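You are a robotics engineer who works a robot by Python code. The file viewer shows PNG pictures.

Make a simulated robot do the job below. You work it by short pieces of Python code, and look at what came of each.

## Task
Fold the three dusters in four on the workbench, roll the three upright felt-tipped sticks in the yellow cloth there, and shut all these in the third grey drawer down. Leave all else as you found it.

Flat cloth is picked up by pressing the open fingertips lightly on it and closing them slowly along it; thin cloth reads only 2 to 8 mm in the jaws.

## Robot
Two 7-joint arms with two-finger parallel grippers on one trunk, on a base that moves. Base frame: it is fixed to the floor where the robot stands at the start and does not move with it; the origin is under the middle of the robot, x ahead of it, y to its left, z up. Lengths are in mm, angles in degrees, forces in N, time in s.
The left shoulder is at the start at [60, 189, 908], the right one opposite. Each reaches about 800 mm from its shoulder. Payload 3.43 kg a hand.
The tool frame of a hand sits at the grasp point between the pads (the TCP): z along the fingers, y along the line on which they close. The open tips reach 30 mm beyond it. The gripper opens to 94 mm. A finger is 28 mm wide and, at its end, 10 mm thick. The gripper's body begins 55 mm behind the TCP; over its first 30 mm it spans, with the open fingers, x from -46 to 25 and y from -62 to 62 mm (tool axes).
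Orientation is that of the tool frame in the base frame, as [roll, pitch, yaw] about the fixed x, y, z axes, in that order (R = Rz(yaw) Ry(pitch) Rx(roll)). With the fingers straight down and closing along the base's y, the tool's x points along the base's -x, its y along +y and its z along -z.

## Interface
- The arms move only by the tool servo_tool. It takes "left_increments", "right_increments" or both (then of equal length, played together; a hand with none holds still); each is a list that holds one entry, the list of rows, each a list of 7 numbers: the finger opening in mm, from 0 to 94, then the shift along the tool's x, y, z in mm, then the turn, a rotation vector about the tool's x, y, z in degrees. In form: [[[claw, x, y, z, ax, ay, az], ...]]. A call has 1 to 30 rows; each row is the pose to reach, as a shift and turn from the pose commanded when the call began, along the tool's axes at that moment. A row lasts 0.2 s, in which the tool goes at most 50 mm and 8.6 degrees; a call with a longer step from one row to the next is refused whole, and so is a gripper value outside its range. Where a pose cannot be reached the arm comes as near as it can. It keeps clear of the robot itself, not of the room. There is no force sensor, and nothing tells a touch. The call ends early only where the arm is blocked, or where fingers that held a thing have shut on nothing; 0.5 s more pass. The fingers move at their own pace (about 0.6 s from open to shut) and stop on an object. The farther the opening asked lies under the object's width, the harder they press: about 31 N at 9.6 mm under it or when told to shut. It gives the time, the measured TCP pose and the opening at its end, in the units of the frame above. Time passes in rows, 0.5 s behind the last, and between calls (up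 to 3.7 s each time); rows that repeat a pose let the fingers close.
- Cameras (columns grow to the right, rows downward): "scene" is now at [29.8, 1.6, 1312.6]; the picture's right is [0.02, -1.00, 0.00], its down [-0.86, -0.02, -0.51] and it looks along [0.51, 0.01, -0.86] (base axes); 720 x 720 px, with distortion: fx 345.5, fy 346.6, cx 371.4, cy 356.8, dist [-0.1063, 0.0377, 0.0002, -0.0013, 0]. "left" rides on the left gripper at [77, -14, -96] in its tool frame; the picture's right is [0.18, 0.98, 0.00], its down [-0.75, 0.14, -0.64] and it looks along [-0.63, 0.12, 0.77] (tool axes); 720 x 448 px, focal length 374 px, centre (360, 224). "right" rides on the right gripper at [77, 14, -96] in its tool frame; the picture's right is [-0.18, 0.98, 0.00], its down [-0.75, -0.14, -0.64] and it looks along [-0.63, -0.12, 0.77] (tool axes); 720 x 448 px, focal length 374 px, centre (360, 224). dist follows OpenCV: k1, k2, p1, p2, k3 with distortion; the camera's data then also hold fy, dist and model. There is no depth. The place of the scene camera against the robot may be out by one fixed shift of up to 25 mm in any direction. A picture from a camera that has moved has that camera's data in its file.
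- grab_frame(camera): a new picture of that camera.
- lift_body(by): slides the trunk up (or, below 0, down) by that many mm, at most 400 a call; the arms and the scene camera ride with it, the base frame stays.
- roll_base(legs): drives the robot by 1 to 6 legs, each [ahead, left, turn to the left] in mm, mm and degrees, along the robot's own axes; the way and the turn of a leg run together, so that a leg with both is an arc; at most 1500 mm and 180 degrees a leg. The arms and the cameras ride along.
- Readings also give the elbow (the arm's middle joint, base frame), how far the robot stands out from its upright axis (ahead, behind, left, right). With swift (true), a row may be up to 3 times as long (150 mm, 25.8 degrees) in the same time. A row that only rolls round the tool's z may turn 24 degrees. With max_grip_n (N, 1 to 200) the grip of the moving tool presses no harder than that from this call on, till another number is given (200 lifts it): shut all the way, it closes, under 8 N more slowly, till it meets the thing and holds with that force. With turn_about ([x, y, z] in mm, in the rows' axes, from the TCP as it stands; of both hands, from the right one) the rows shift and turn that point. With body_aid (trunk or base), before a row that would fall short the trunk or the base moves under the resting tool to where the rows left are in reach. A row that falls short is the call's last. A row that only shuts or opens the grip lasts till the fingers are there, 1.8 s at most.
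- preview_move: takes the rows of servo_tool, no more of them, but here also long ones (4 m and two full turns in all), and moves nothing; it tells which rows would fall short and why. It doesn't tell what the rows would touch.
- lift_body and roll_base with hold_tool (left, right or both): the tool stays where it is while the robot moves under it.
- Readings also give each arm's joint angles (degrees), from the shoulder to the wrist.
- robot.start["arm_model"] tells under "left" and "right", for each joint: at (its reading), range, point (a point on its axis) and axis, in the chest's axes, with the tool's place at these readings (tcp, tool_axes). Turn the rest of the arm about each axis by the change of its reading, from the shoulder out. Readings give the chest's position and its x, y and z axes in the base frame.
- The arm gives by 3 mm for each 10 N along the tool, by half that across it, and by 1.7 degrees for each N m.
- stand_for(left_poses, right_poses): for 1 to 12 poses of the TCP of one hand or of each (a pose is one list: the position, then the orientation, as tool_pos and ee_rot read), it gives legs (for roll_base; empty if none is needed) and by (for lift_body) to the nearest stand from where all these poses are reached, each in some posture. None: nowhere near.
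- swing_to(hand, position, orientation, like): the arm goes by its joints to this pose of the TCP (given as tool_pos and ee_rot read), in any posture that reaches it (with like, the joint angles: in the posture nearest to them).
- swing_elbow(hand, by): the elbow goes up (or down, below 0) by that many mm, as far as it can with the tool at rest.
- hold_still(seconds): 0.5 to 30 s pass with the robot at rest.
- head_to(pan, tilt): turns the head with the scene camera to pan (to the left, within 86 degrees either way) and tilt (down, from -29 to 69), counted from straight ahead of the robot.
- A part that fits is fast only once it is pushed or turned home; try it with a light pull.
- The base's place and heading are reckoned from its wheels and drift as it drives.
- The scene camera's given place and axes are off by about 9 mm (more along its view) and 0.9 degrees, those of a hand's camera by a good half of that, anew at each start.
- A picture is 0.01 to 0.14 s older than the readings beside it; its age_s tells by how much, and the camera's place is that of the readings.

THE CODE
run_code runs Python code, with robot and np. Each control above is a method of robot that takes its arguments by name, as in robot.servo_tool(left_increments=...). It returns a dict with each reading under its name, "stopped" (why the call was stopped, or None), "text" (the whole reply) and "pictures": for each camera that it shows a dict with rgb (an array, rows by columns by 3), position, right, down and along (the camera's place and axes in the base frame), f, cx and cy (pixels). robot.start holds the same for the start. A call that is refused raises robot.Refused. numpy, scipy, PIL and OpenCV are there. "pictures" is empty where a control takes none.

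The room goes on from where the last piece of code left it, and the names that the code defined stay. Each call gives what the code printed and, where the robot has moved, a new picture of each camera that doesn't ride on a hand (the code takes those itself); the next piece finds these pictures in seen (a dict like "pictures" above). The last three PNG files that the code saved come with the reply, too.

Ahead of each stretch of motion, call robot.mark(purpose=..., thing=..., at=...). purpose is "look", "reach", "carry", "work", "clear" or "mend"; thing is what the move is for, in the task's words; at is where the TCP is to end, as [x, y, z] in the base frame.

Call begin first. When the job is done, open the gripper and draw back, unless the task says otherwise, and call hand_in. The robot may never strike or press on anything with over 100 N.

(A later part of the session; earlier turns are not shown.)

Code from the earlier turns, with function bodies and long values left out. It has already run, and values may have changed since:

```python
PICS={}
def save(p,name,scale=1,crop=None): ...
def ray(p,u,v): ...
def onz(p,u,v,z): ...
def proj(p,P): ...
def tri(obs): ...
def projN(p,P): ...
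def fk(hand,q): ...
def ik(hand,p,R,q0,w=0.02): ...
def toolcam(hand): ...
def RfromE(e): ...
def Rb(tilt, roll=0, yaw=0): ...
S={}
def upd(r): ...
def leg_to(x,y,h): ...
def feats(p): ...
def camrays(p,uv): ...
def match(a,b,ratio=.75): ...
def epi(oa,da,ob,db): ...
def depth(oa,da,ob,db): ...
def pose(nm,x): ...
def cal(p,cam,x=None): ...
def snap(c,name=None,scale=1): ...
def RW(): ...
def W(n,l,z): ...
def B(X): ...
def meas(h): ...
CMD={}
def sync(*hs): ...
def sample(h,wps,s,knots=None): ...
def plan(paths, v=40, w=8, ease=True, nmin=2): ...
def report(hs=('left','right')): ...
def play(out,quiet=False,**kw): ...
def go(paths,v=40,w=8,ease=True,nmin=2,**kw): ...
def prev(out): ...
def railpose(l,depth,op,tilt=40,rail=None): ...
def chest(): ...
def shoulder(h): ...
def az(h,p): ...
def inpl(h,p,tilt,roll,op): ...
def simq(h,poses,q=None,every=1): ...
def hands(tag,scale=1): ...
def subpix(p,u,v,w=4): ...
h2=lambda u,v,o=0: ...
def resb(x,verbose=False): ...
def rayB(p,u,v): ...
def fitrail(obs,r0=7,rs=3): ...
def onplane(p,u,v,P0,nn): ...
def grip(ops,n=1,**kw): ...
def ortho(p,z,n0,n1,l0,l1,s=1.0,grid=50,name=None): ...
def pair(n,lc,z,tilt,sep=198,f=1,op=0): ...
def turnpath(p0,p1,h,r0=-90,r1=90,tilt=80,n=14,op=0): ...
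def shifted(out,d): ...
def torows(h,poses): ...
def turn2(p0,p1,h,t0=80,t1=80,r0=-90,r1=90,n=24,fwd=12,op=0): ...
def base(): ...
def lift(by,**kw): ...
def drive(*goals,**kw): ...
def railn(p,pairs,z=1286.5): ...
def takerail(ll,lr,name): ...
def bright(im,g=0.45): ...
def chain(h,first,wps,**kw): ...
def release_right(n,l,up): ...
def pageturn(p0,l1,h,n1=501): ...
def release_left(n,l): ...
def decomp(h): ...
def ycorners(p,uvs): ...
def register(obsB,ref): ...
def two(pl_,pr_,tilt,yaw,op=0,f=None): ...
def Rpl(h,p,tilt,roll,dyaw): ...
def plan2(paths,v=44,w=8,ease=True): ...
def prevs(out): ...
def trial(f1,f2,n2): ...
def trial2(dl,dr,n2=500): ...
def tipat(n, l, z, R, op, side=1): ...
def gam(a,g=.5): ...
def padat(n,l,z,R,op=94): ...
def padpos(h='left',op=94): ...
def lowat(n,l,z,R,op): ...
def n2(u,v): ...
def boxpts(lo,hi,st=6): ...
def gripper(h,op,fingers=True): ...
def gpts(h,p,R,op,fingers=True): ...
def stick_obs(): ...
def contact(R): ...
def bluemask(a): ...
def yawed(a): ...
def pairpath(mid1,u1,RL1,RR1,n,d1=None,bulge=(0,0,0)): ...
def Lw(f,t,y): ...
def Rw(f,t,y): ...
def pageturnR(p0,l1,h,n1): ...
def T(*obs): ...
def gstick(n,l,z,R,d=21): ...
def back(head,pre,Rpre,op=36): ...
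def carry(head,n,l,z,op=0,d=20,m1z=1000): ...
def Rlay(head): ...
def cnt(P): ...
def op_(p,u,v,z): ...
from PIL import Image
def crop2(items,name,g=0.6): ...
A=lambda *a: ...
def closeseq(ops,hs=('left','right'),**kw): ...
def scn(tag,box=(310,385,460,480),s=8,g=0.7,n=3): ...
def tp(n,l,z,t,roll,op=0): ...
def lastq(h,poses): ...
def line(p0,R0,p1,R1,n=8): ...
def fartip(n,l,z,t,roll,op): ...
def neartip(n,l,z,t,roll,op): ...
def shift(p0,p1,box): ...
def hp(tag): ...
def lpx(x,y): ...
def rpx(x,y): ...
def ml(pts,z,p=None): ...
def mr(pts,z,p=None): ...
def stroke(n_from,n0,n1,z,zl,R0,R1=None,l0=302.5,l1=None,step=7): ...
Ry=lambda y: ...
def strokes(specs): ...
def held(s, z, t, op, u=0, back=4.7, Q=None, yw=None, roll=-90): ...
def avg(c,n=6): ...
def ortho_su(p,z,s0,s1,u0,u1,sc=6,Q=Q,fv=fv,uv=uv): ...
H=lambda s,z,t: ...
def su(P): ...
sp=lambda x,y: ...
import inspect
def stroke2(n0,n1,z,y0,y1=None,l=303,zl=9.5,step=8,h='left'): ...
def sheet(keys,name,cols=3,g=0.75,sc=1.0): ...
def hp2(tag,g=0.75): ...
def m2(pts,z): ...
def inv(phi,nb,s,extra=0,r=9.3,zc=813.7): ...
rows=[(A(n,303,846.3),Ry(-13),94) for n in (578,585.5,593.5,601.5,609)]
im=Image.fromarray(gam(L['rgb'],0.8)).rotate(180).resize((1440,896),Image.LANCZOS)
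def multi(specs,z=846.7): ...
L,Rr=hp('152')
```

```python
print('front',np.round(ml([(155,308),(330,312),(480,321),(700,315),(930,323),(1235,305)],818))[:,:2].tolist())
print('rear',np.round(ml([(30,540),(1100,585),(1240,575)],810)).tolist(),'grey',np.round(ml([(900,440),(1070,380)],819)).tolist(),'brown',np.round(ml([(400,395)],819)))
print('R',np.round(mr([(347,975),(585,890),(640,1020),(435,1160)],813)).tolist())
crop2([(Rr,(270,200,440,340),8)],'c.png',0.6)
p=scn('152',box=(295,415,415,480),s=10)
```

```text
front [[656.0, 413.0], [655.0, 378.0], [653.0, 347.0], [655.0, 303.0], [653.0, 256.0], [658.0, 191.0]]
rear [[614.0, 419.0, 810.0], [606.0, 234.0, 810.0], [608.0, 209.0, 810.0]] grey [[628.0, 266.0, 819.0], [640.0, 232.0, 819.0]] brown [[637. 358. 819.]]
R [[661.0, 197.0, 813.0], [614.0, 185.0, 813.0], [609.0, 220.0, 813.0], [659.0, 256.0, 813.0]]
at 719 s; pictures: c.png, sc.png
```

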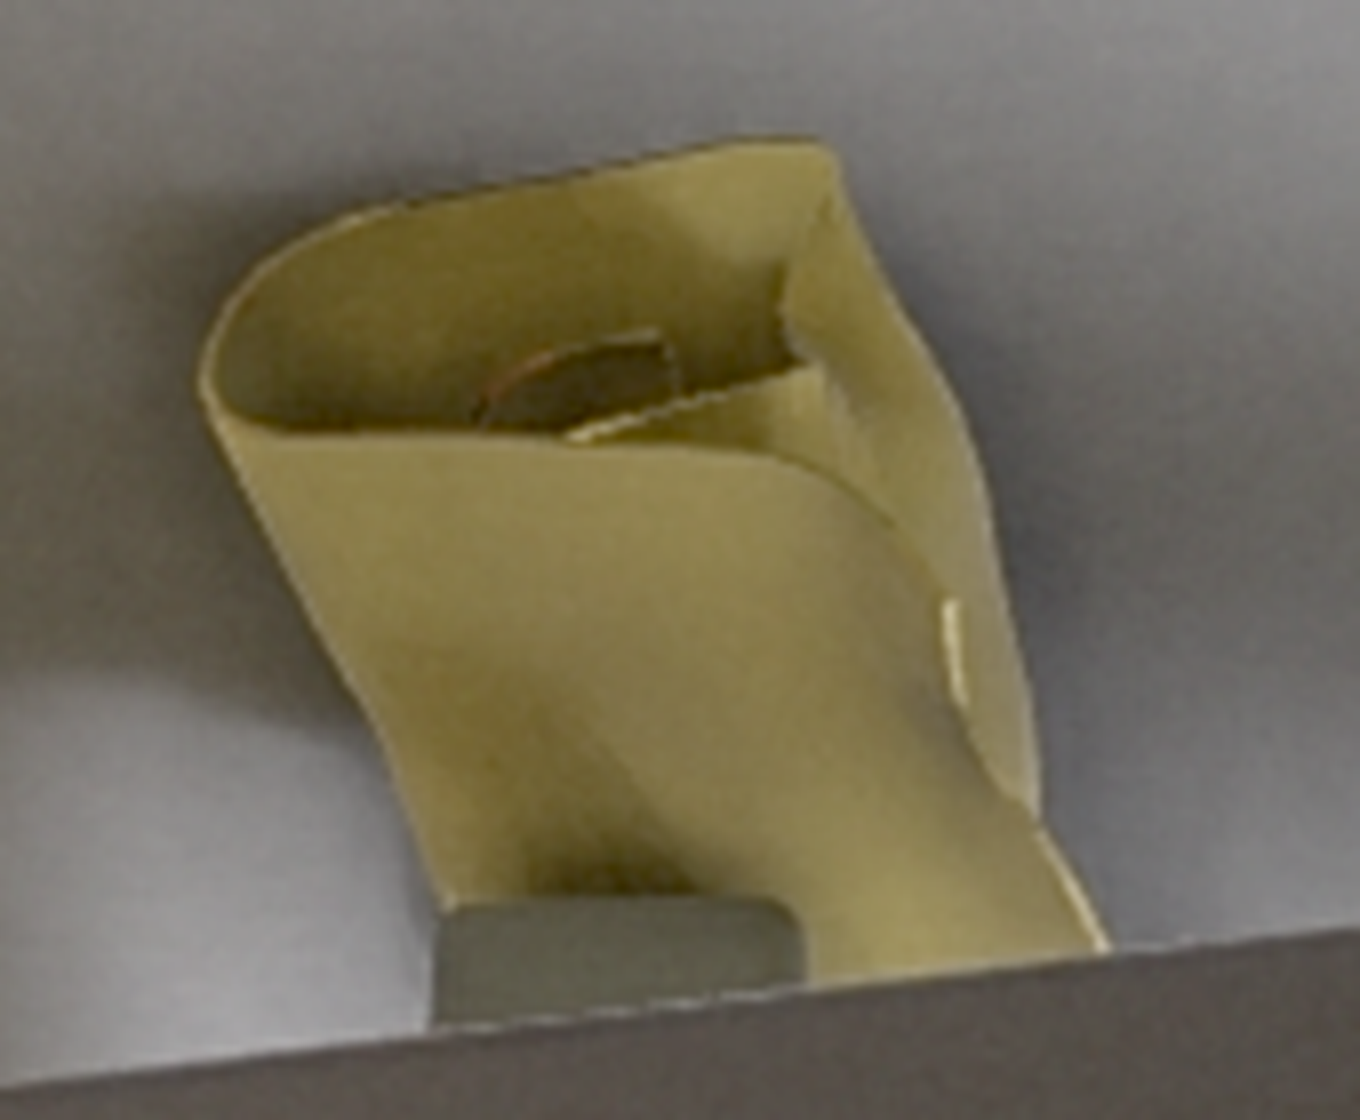

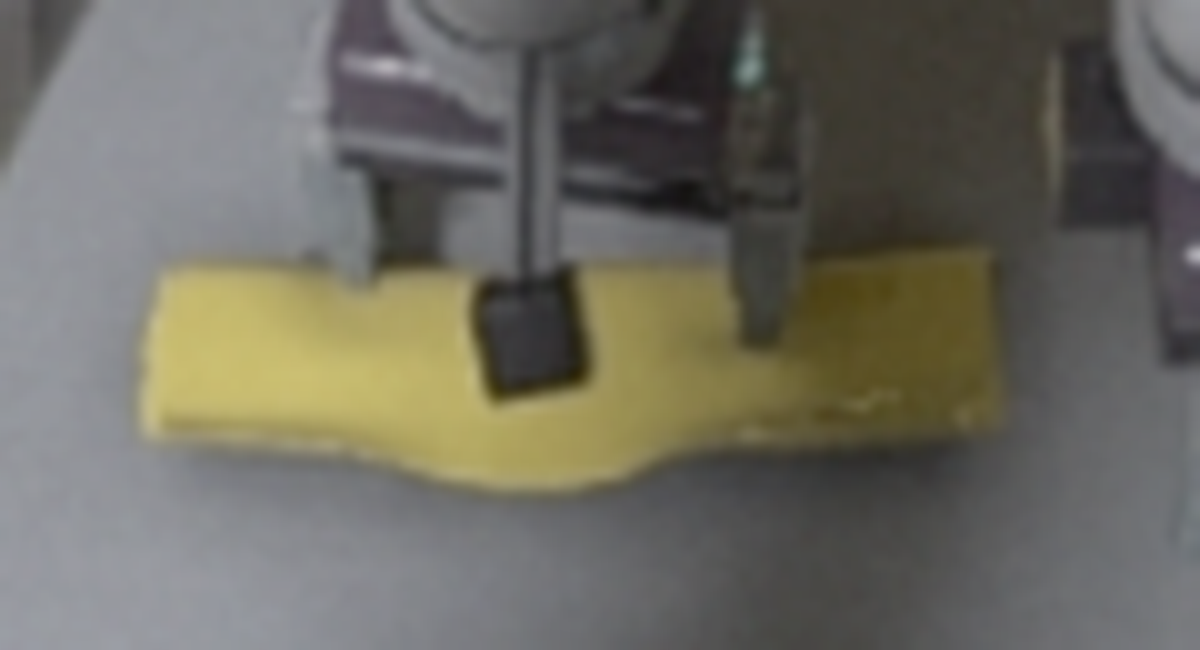

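```python
report(['left'])
robot.mark(purpose='work',thing='yellow cloth (roll the sticks in it)',at=W(682,303,846.6).tolist())
play(multi([(628,664,-7.5),(646,682,-7.5)],z=846.5))
L,Rr=hp('153')
```

```text
left [648.9 304.3 849.2] err(tool) [ 0.3  1.2 -2.5] rot [-0.2  0.  -0.2] open 94.0 q [-19.0, 67.1, 13.6, 78.9, -0.7, 20.3, 9.7]
rows 20 t 723.4
left [682.3 304.6 849.4] err(tool) [-0.1  1.6 -2.9] rot [-0.2 -0.   0. ] open 94.0 q [-17.6, 71.6, 10.7, 70.7, -0.4, 26.9, 10.7]
at 724 s; pictures: scene, c.png
```

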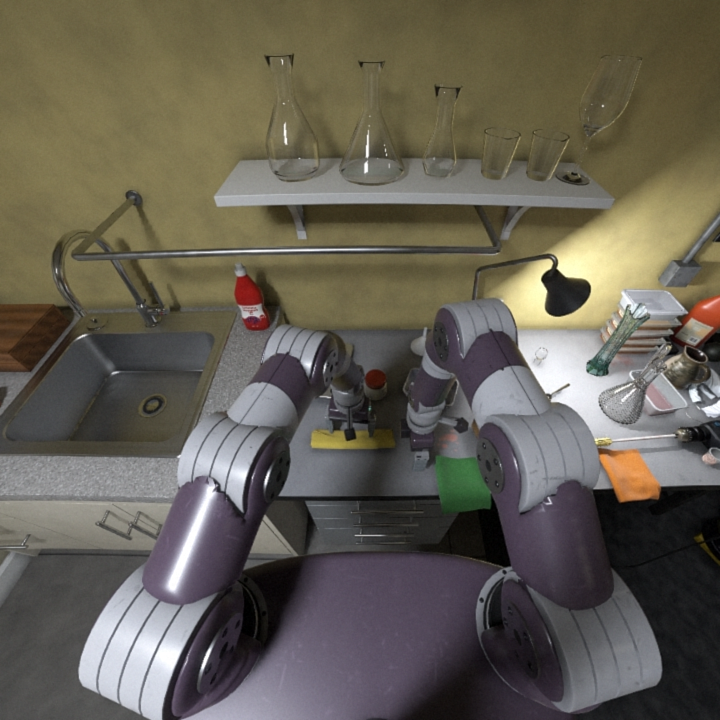

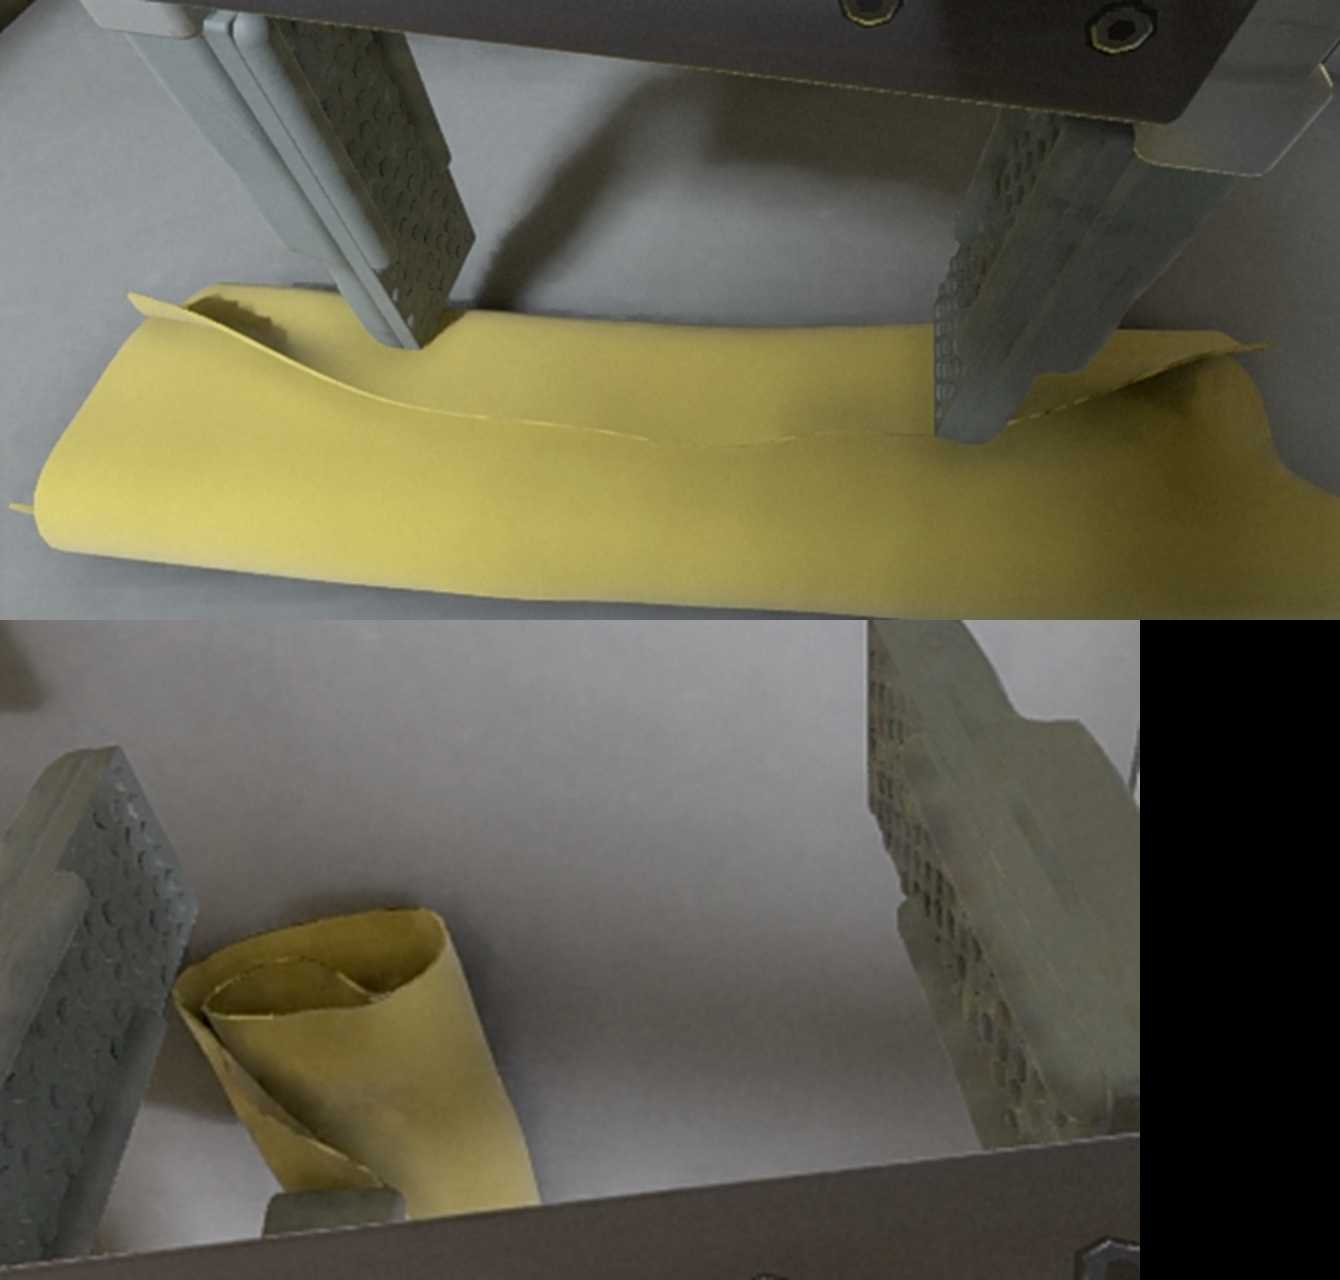

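```python
print('front',np.round(ml([(215,287),(330,292),(480,310),(700,325),(930,325),(1215,332)],818))[:,:2].tolist())
print('rear',np.round(ml([(55,547),(300,578),(520,598),(800,612)],810))[:,:2].tolist())
print('edge',np.round(ml([(300,365),(400,405),(600,432),(720,446),(930,435),(1100,395)],823))[:,:2].tolist())
print('R',np.round(mr([(175,992),(440,915),(500,1080),(540,1200),(280,1190)],813)).tolist())
print('grey',np.round(mr([(370,1100)],821)).tolist(),np.round(ml([(840,410)],821)).tolist())
robot.mark(purpose='work',thing='yellow cloth (roll the sticks in it)',at=W(699,303,846.5).tolist())
play(multi([(663,699,-7.5)],z=846.5))
L,Rr=hp('154')
```

```text
front [[690.0, 405.0], [690.0, 380.0], [688.0, 348.0], [686.0, 303.0], [689.0, 256.0], [690.0, 199.0]]
rear [[640.0, 413.0], [638.0, 368.0], [636.0, 330.0], [636.0, 283.0]]
edge [[671.0, 377.0], [664.0, 356.0], [661.0, 319.0], [659.0, 298.0], [663.0, 261.0], [672.0, 229.0]]
R [[695.0, 195.0, 813.0], [640.0, 186.0, 813.0], [639.0, 233.0, 813.0], [639.0, 276.0, 813.0], [696.0, 260.0, 813.0]]
grey [[664.0, 224.0, 821.0]] [[668.0, 276.0, 821.0]]
rows 10 t 726.3
left [698.8 304.6 848.3] err(tool) [ 0.5  1.6 -1.8] rot [-0. -0.  0.] open 94.0 q [-17.0, 74.4, 9.0, 66.1, 0.0, 30.4, 9.7]
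at 726 s; pictures: scene, c.png
```

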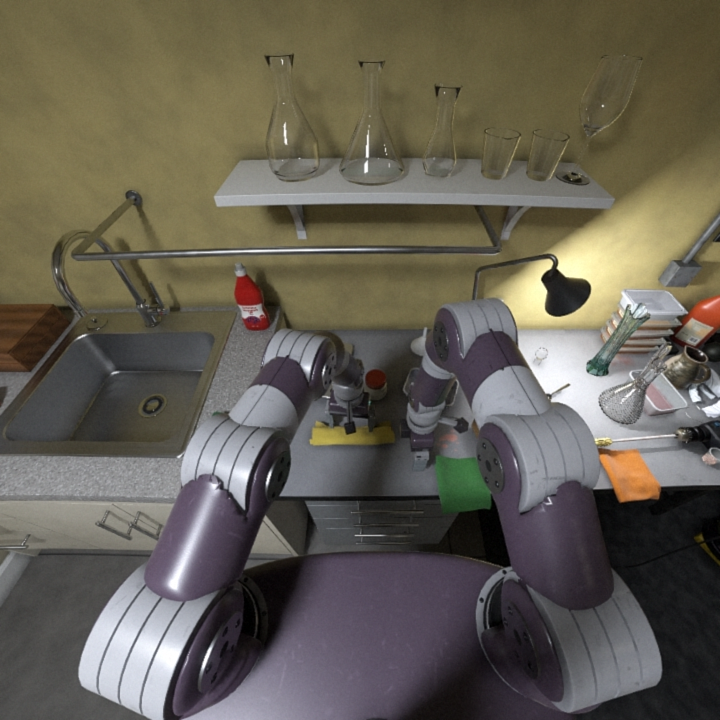

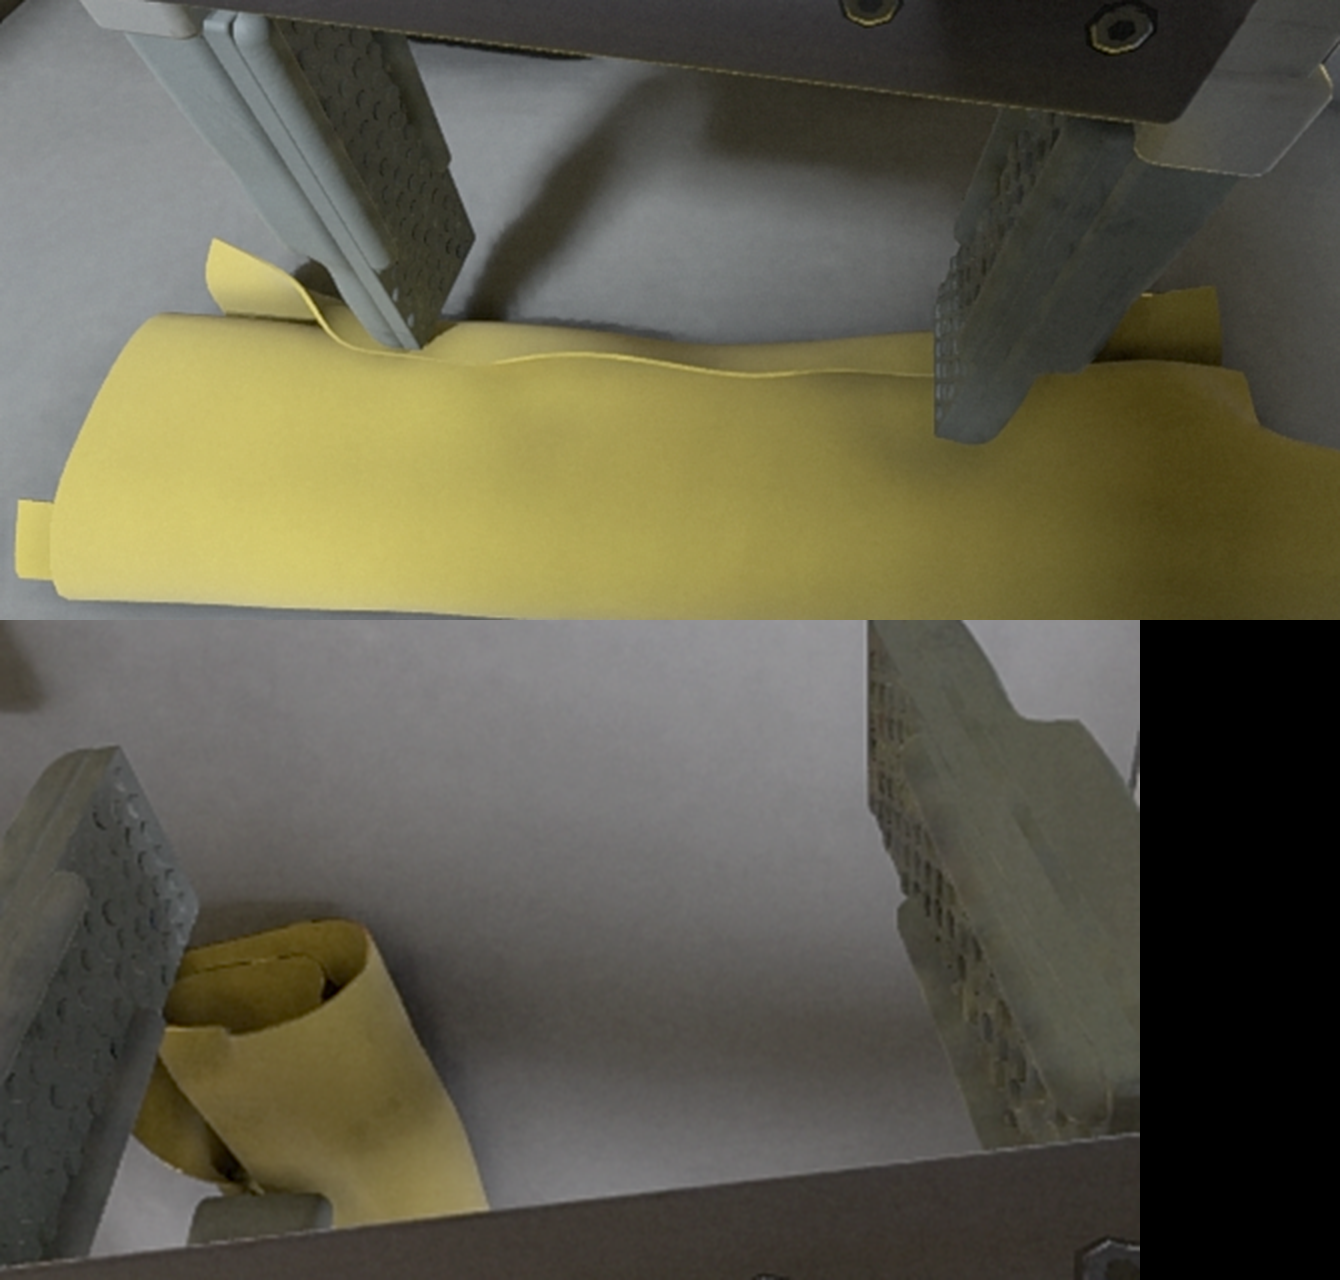

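```python
print('front',np.round(ml([(160,315),(330,305),(480,322),(700,343),(930,332),(1100,360),(1240,372)],818))[:,:2].tolist())
print('rear',np.round(ml([(62,597),(300,608),(500,618)],810))[:,:2].tolist())
print('edge',np.round(ml([(215,240),(400,357),(600,355),(750,376),(930,375),(1215,288)],823))[:,:2].tolist())
print('R',np.round(mr([(365,925),(420,1040),(460,1120),(488,1205),(160,1050),(240,1180)],813)).tolist())
print('grey',np.round(mr([(385,1115)],821)).tolist(),np.round(ml([(890,450),(1160,500),(540,440)],821)).tolist())
im=Image.fromarray(gam(L['rgb'],1.0)).rotate(180).resize((1440,896),Image.LANCZOS); im.save('a.png')
p=scn('154',box=(295,405,415,465),s=10)
```

```text
front [[698.0, 411.0], [702.0, 378.0], [700.0, 347.0], [698.0, 303.0], [703.0, 257.0], [698.0, 225.0], [697.0, 198.0]]
rear [[649.0, 406.0], [649.0, 366.0], [649.0, 333.0]]
edge [[714.0, 405.0], [689.0, 358.0], [691.0, 321.0], [688.0, 293.0], [690.0, 260.0], [713.0, 199.0]]
R [[654.0, 186.0, 813.0], [652.0, 218.0, 813.0], [650.0, 244.0, 813.0], [651.0, 275.0, 813.0], [704.0, 210.0, 813.0], [704.0, 254.0, 813.0]]
grey [[662.0, 229.0, 821.0]] [[676.0, 268.0, 821.0], [670.0, 224.0, 821.0], [675.0, 330.0, 821.0]]
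at 726 s; pictures: a.png, sc.png
```

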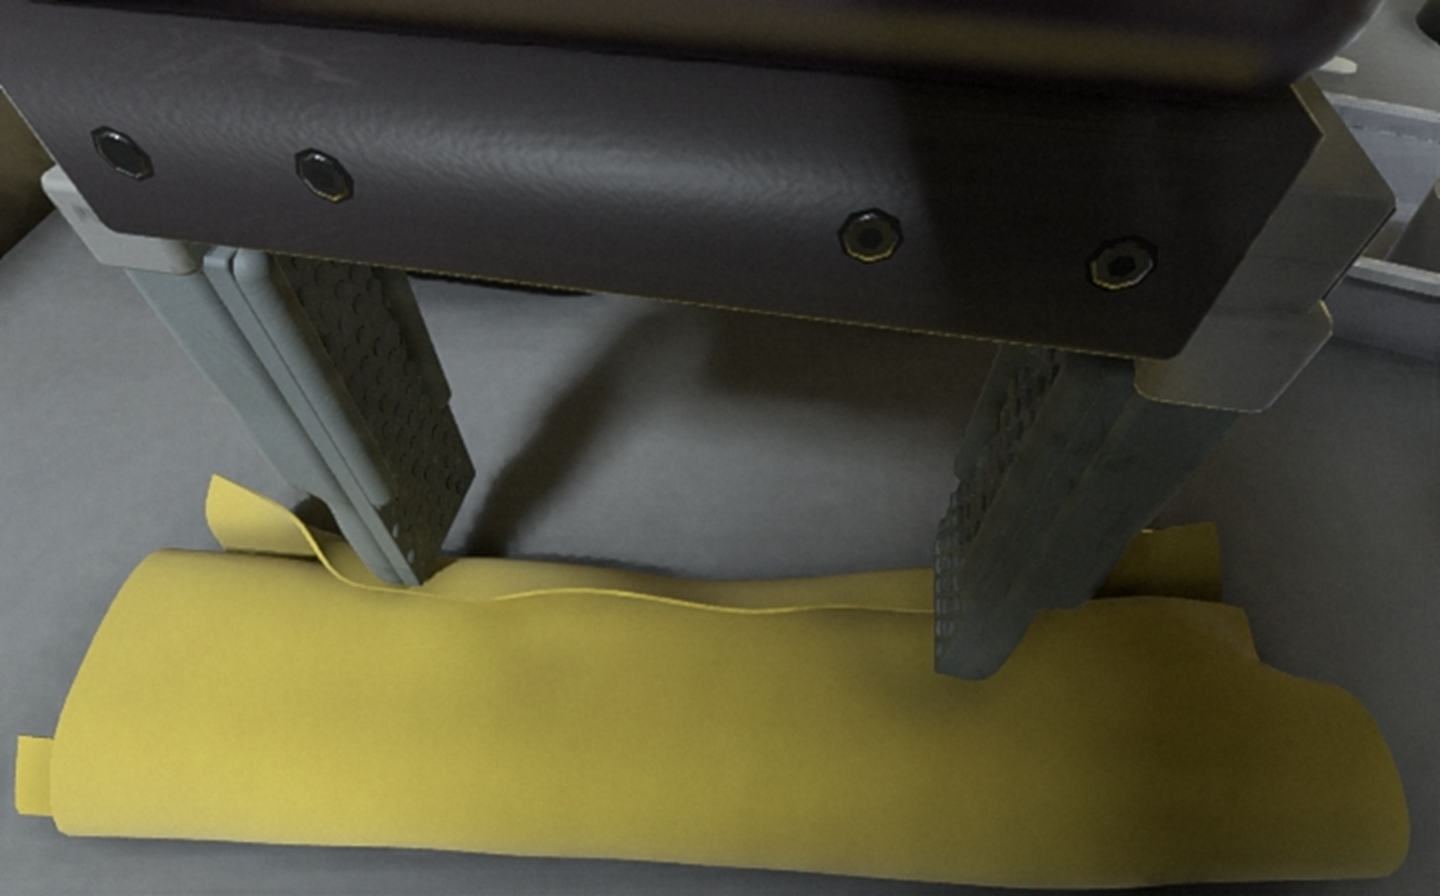

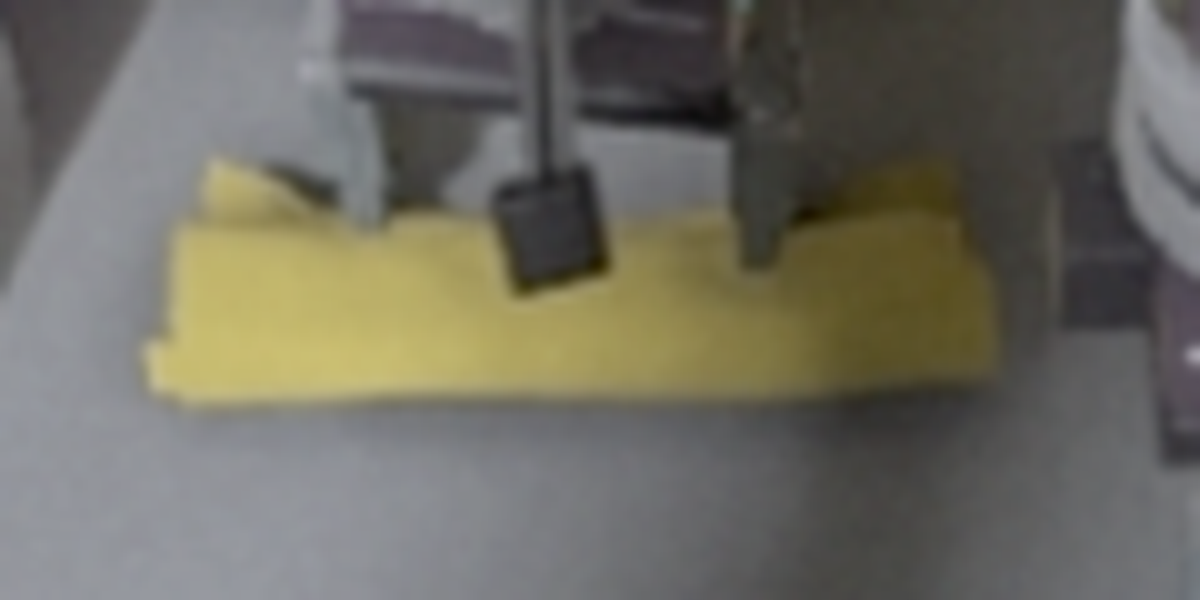

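```python
robot.mark(purpose='work',thing='yellow cloth (roll the sticks in it)',at=W(704,303,846).tolist())
play(multi([(668,704,-10)],z=846))
L,Rr=hp('155')
```

```text
rows 10 t 728.9
left [703.8 304.7 850. ] err(tool) [ 0.5  1.6 -4. ] rot [ 0.4 -0.  -0.1] open 94.0 q [-16.6, 74.9, 8.8, 64.6, 0.7, 31.5, 6.4]
at 731 s; pictures: scene, c.png
```

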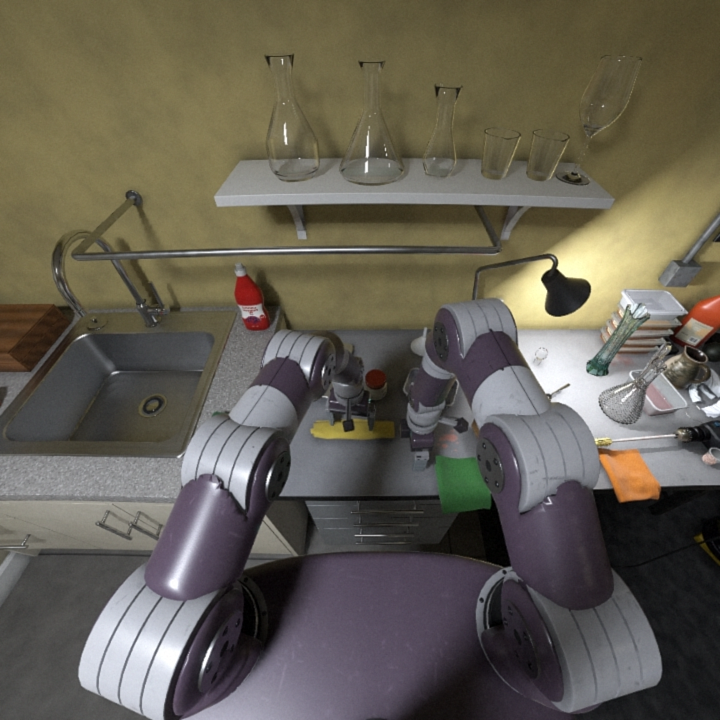

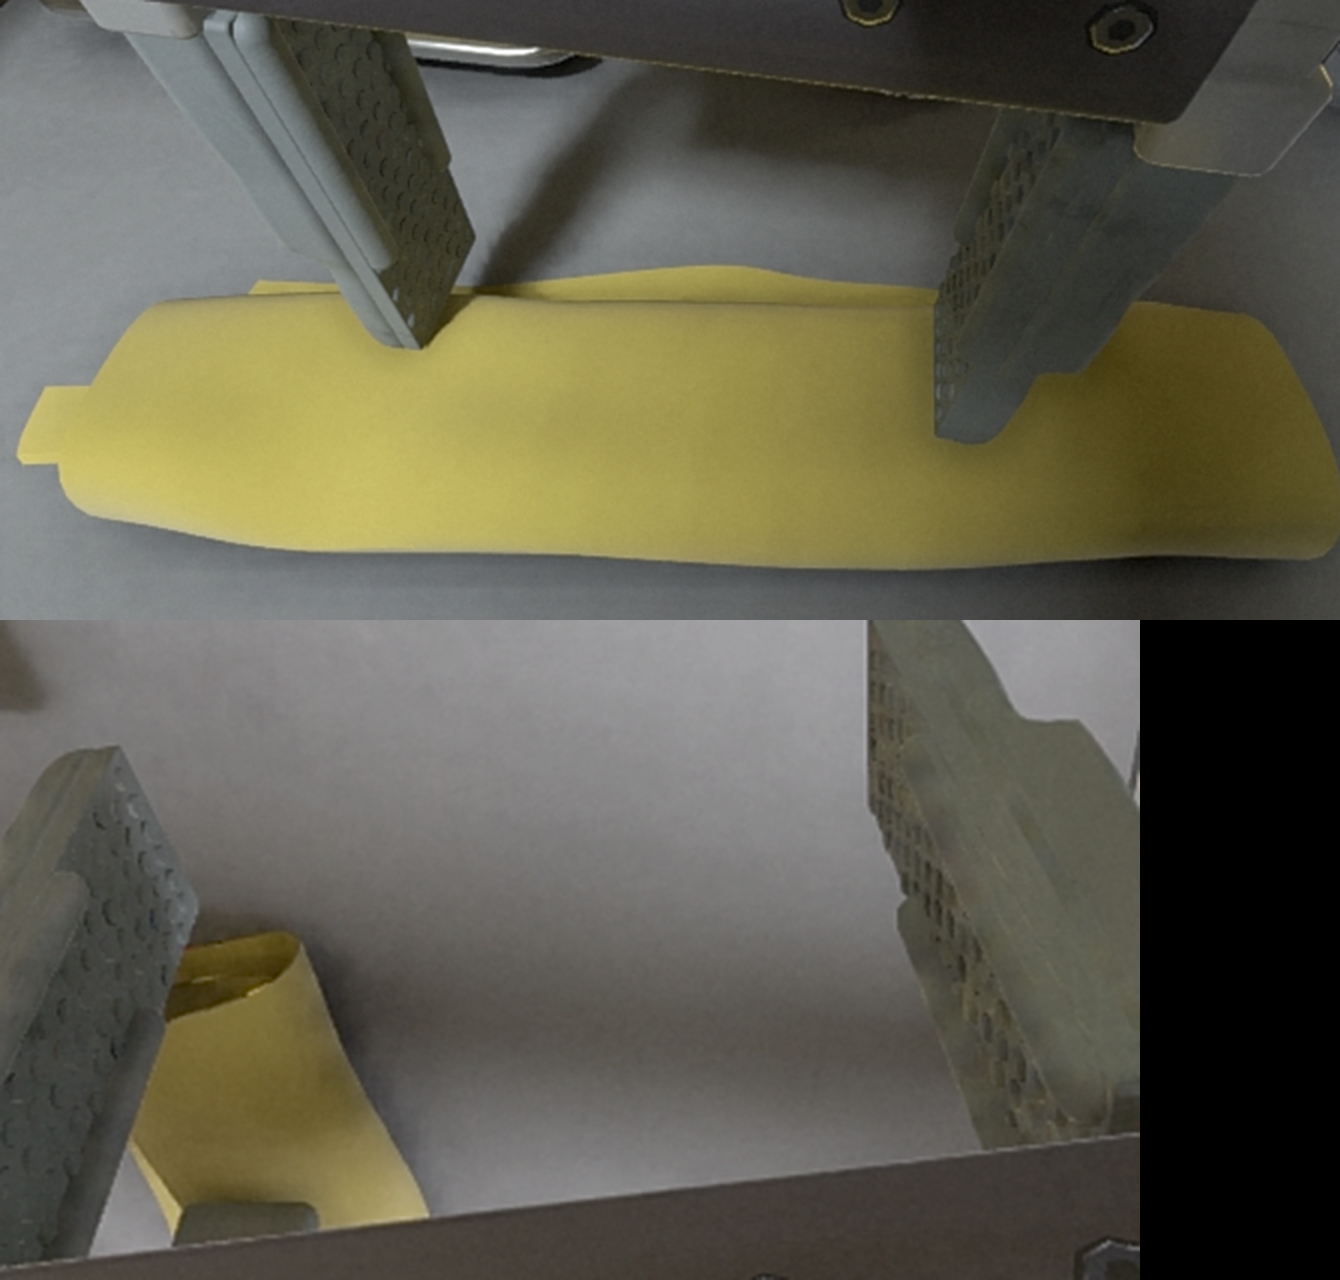

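```python
print('front',np.round(ml([(155,303),(330,295),(480,296),(700,302),(930,308),(1150,302),(1250,316)],818))[:,:2].tolist())
print('rear',np.round(ml([(95,515),(300,550),(500,553),(800,568),(1000,565),(1320,557)],810))[:,:2].tolist())
print('edge',np.round(ml([(260,281),(480,287),(600,277),(720,266),(830,281),(930,289)],805))[:,:2].tolist())
print('grey',np.round(mr([(320,1085)],821)).tolist(),np.round(ml([(1150,450),(540,410)],821)).tolist())
robot.mark(purpose='work',thing='yellow cloth (roll the sticks in it)',at=W(740,303,846).tolist())
o=multi([(686,722,-10),(704,740,-10)],z=846.3)
simq('left',o['left'],every=10)
play(o)
L,Rr=hp('156')
```

```text
front [[711.0, 413.0], [714.0, 379.0], [714.0, 348.0], [713.0, 302.0], [713.0, 254.0], [715.0, 208.0], [712.0, 188.0]]
rear [[672.0, 409.0], [666.0, 371.0], [666.0, 336.0], [664.0, 284.0], [665.0, 249.0], [667.0, 191.0]]
edge [[726.0, 404.0], [725.0, 353.0], [728.0, 326.0], [732.0, 298.0], [728.0, 272.0], [726.0, 249.0]]
grey [[672.0, 218.0, 821.0]] [[681.0, 221.0, 821.0], [687.0, 331.0, 821.0]]
left 0 [704. 303. 855.] [-17  75   8  64   0  32   7] 0.0
left 10 [722. 303. 855.] [-16  79   6  59   0  37   7] 0.0
left 19 [740. 303. 846.] [-16  85   2  51   0  41   6] 0.0
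rows 20 t 735.1
left [739.3 304.5 849.9] err(tool) [ 1.   1.4 -3.6] rot [ 0.1  0.1 -0.1] open 94.0 q [-15.6, 83.0, 3.7, 52.3, 0.1, 40.9, 6.0]
at 735 s; pictures: scene, c.png
```

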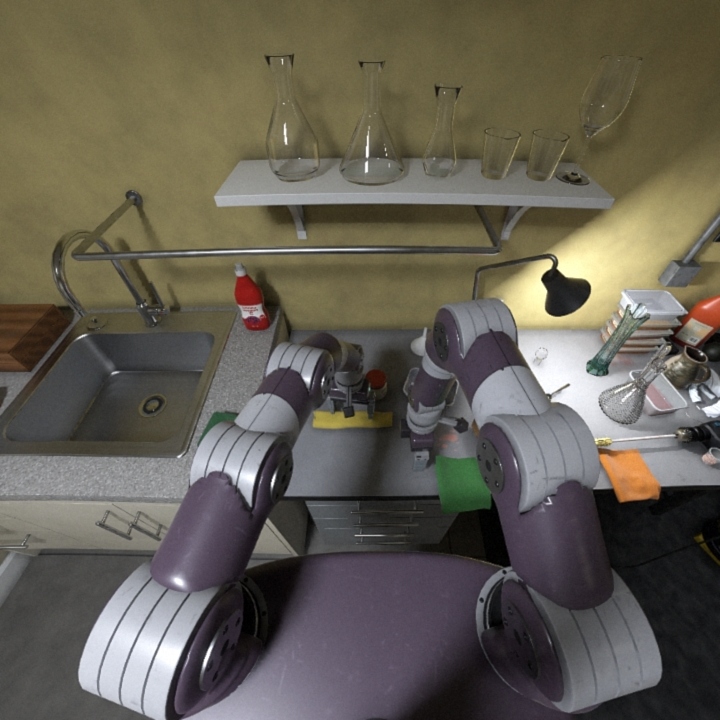

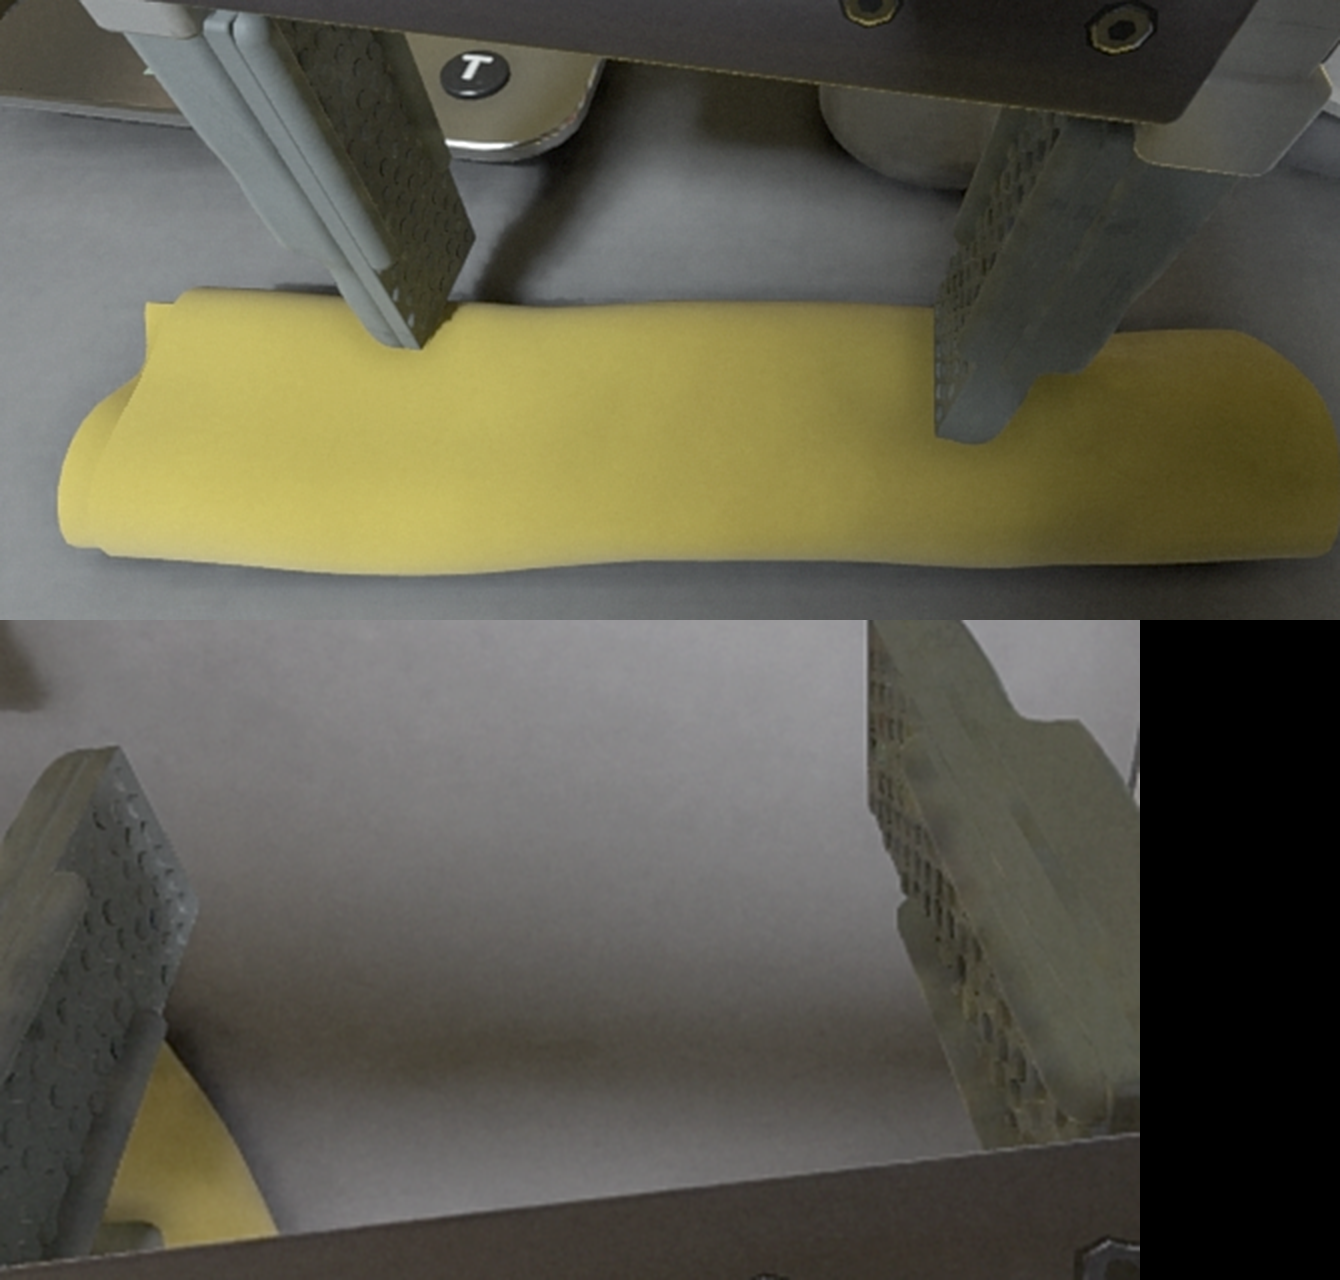

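```python
print('front',np.round(ml([(195,290),(330,293),(480,303),(700,302),(930,308),(1150,330),(1240,332)],818))[:,:2].tolist())
print('rear',np.round(ml([(70,546),(300,572),(420,575),(650,561),(1000,567),(1320,555)],810))[:,:2].tolist())
for k in ['trunk travel left (down, up)','robot x, y, heading','stands out','chest position','head pan, tilt']: print(k,S[k])
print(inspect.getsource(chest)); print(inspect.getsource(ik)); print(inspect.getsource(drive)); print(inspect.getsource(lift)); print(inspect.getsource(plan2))
am=robot.start['arm_model']['left']
print({k:v for k,v in am.items()} if isinstance(am,dict) else am)
for k,q in PICS.items():
    if k[0] in 'lr' and int(k[1:])<66:
        st=q['st']; h='left' if k[0]=='l' else 'right'
        R=RW().T@RfromE(st[h+'_ee_rot']); t=np.degrees(np.arccos(-R[2,2]))
        if t>50: print(k,np.round(B(np.array(st[h+'_tool_pos'])),1),'tilt',round(t),'x',np.round(R[:,0],1),st[h+'_opening'],np.round(st[h+'_joint angles']).astype(int),round(st['chest position'][2]))
```

```text
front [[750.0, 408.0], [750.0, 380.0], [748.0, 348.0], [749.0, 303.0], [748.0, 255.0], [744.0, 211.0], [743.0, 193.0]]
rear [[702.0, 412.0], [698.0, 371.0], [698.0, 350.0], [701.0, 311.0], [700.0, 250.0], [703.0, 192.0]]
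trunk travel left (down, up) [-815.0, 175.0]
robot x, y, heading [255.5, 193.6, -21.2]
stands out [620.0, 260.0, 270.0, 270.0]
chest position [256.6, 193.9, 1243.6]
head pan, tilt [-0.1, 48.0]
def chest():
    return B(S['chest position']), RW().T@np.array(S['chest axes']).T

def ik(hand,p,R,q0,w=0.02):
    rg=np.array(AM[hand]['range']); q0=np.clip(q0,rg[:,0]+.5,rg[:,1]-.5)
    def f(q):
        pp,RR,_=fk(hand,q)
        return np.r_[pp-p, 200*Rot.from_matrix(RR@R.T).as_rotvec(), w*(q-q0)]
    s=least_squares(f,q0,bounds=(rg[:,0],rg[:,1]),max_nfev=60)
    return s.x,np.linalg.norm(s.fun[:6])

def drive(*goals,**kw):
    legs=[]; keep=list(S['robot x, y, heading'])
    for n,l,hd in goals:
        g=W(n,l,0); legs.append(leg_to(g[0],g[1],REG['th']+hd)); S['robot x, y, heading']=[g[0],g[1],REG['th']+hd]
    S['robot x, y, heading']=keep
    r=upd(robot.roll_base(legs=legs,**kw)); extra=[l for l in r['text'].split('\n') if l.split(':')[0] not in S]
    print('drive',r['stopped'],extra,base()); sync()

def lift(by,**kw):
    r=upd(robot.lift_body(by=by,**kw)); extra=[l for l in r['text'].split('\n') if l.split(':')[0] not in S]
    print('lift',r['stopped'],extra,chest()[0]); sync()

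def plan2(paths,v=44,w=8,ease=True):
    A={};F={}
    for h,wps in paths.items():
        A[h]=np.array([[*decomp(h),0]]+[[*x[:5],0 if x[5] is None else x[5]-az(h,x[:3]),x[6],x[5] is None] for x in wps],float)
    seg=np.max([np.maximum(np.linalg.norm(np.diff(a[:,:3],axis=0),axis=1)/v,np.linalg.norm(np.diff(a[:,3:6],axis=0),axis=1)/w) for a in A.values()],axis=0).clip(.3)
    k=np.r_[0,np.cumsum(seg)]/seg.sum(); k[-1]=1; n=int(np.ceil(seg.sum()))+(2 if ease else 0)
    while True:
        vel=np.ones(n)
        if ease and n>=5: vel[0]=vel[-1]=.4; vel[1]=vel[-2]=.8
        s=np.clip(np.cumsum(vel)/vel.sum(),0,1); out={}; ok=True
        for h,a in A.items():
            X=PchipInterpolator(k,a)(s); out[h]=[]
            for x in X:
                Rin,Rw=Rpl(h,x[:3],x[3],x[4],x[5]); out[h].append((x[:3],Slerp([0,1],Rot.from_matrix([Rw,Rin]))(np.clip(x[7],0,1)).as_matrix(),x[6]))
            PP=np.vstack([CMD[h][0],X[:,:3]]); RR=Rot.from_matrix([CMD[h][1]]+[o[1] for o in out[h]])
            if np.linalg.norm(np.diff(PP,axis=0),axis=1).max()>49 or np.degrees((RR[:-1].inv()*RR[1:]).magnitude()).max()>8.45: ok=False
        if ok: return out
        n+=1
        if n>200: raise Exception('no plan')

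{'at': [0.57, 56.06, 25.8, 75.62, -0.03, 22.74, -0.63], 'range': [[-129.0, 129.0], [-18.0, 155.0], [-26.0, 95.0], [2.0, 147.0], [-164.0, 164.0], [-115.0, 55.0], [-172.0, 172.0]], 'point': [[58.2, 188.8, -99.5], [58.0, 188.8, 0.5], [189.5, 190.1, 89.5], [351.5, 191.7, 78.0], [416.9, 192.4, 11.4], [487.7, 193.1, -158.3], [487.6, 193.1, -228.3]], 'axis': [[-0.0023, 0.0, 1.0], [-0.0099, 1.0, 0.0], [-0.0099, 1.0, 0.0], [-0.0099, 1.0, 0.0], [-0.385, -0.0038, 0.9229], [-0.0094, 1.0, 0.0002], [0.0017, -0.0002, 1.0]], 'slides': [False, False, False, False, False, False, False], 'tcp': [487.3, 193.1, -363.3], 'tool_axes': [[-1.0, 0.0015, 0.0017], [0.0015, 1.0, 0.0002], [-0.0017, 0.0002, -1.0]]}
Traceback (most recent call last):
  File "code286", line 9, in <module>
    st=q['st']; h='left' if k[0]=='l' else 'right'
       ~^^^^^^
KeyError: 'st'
at 735 s; pictures: none, as the robot has not moved
```

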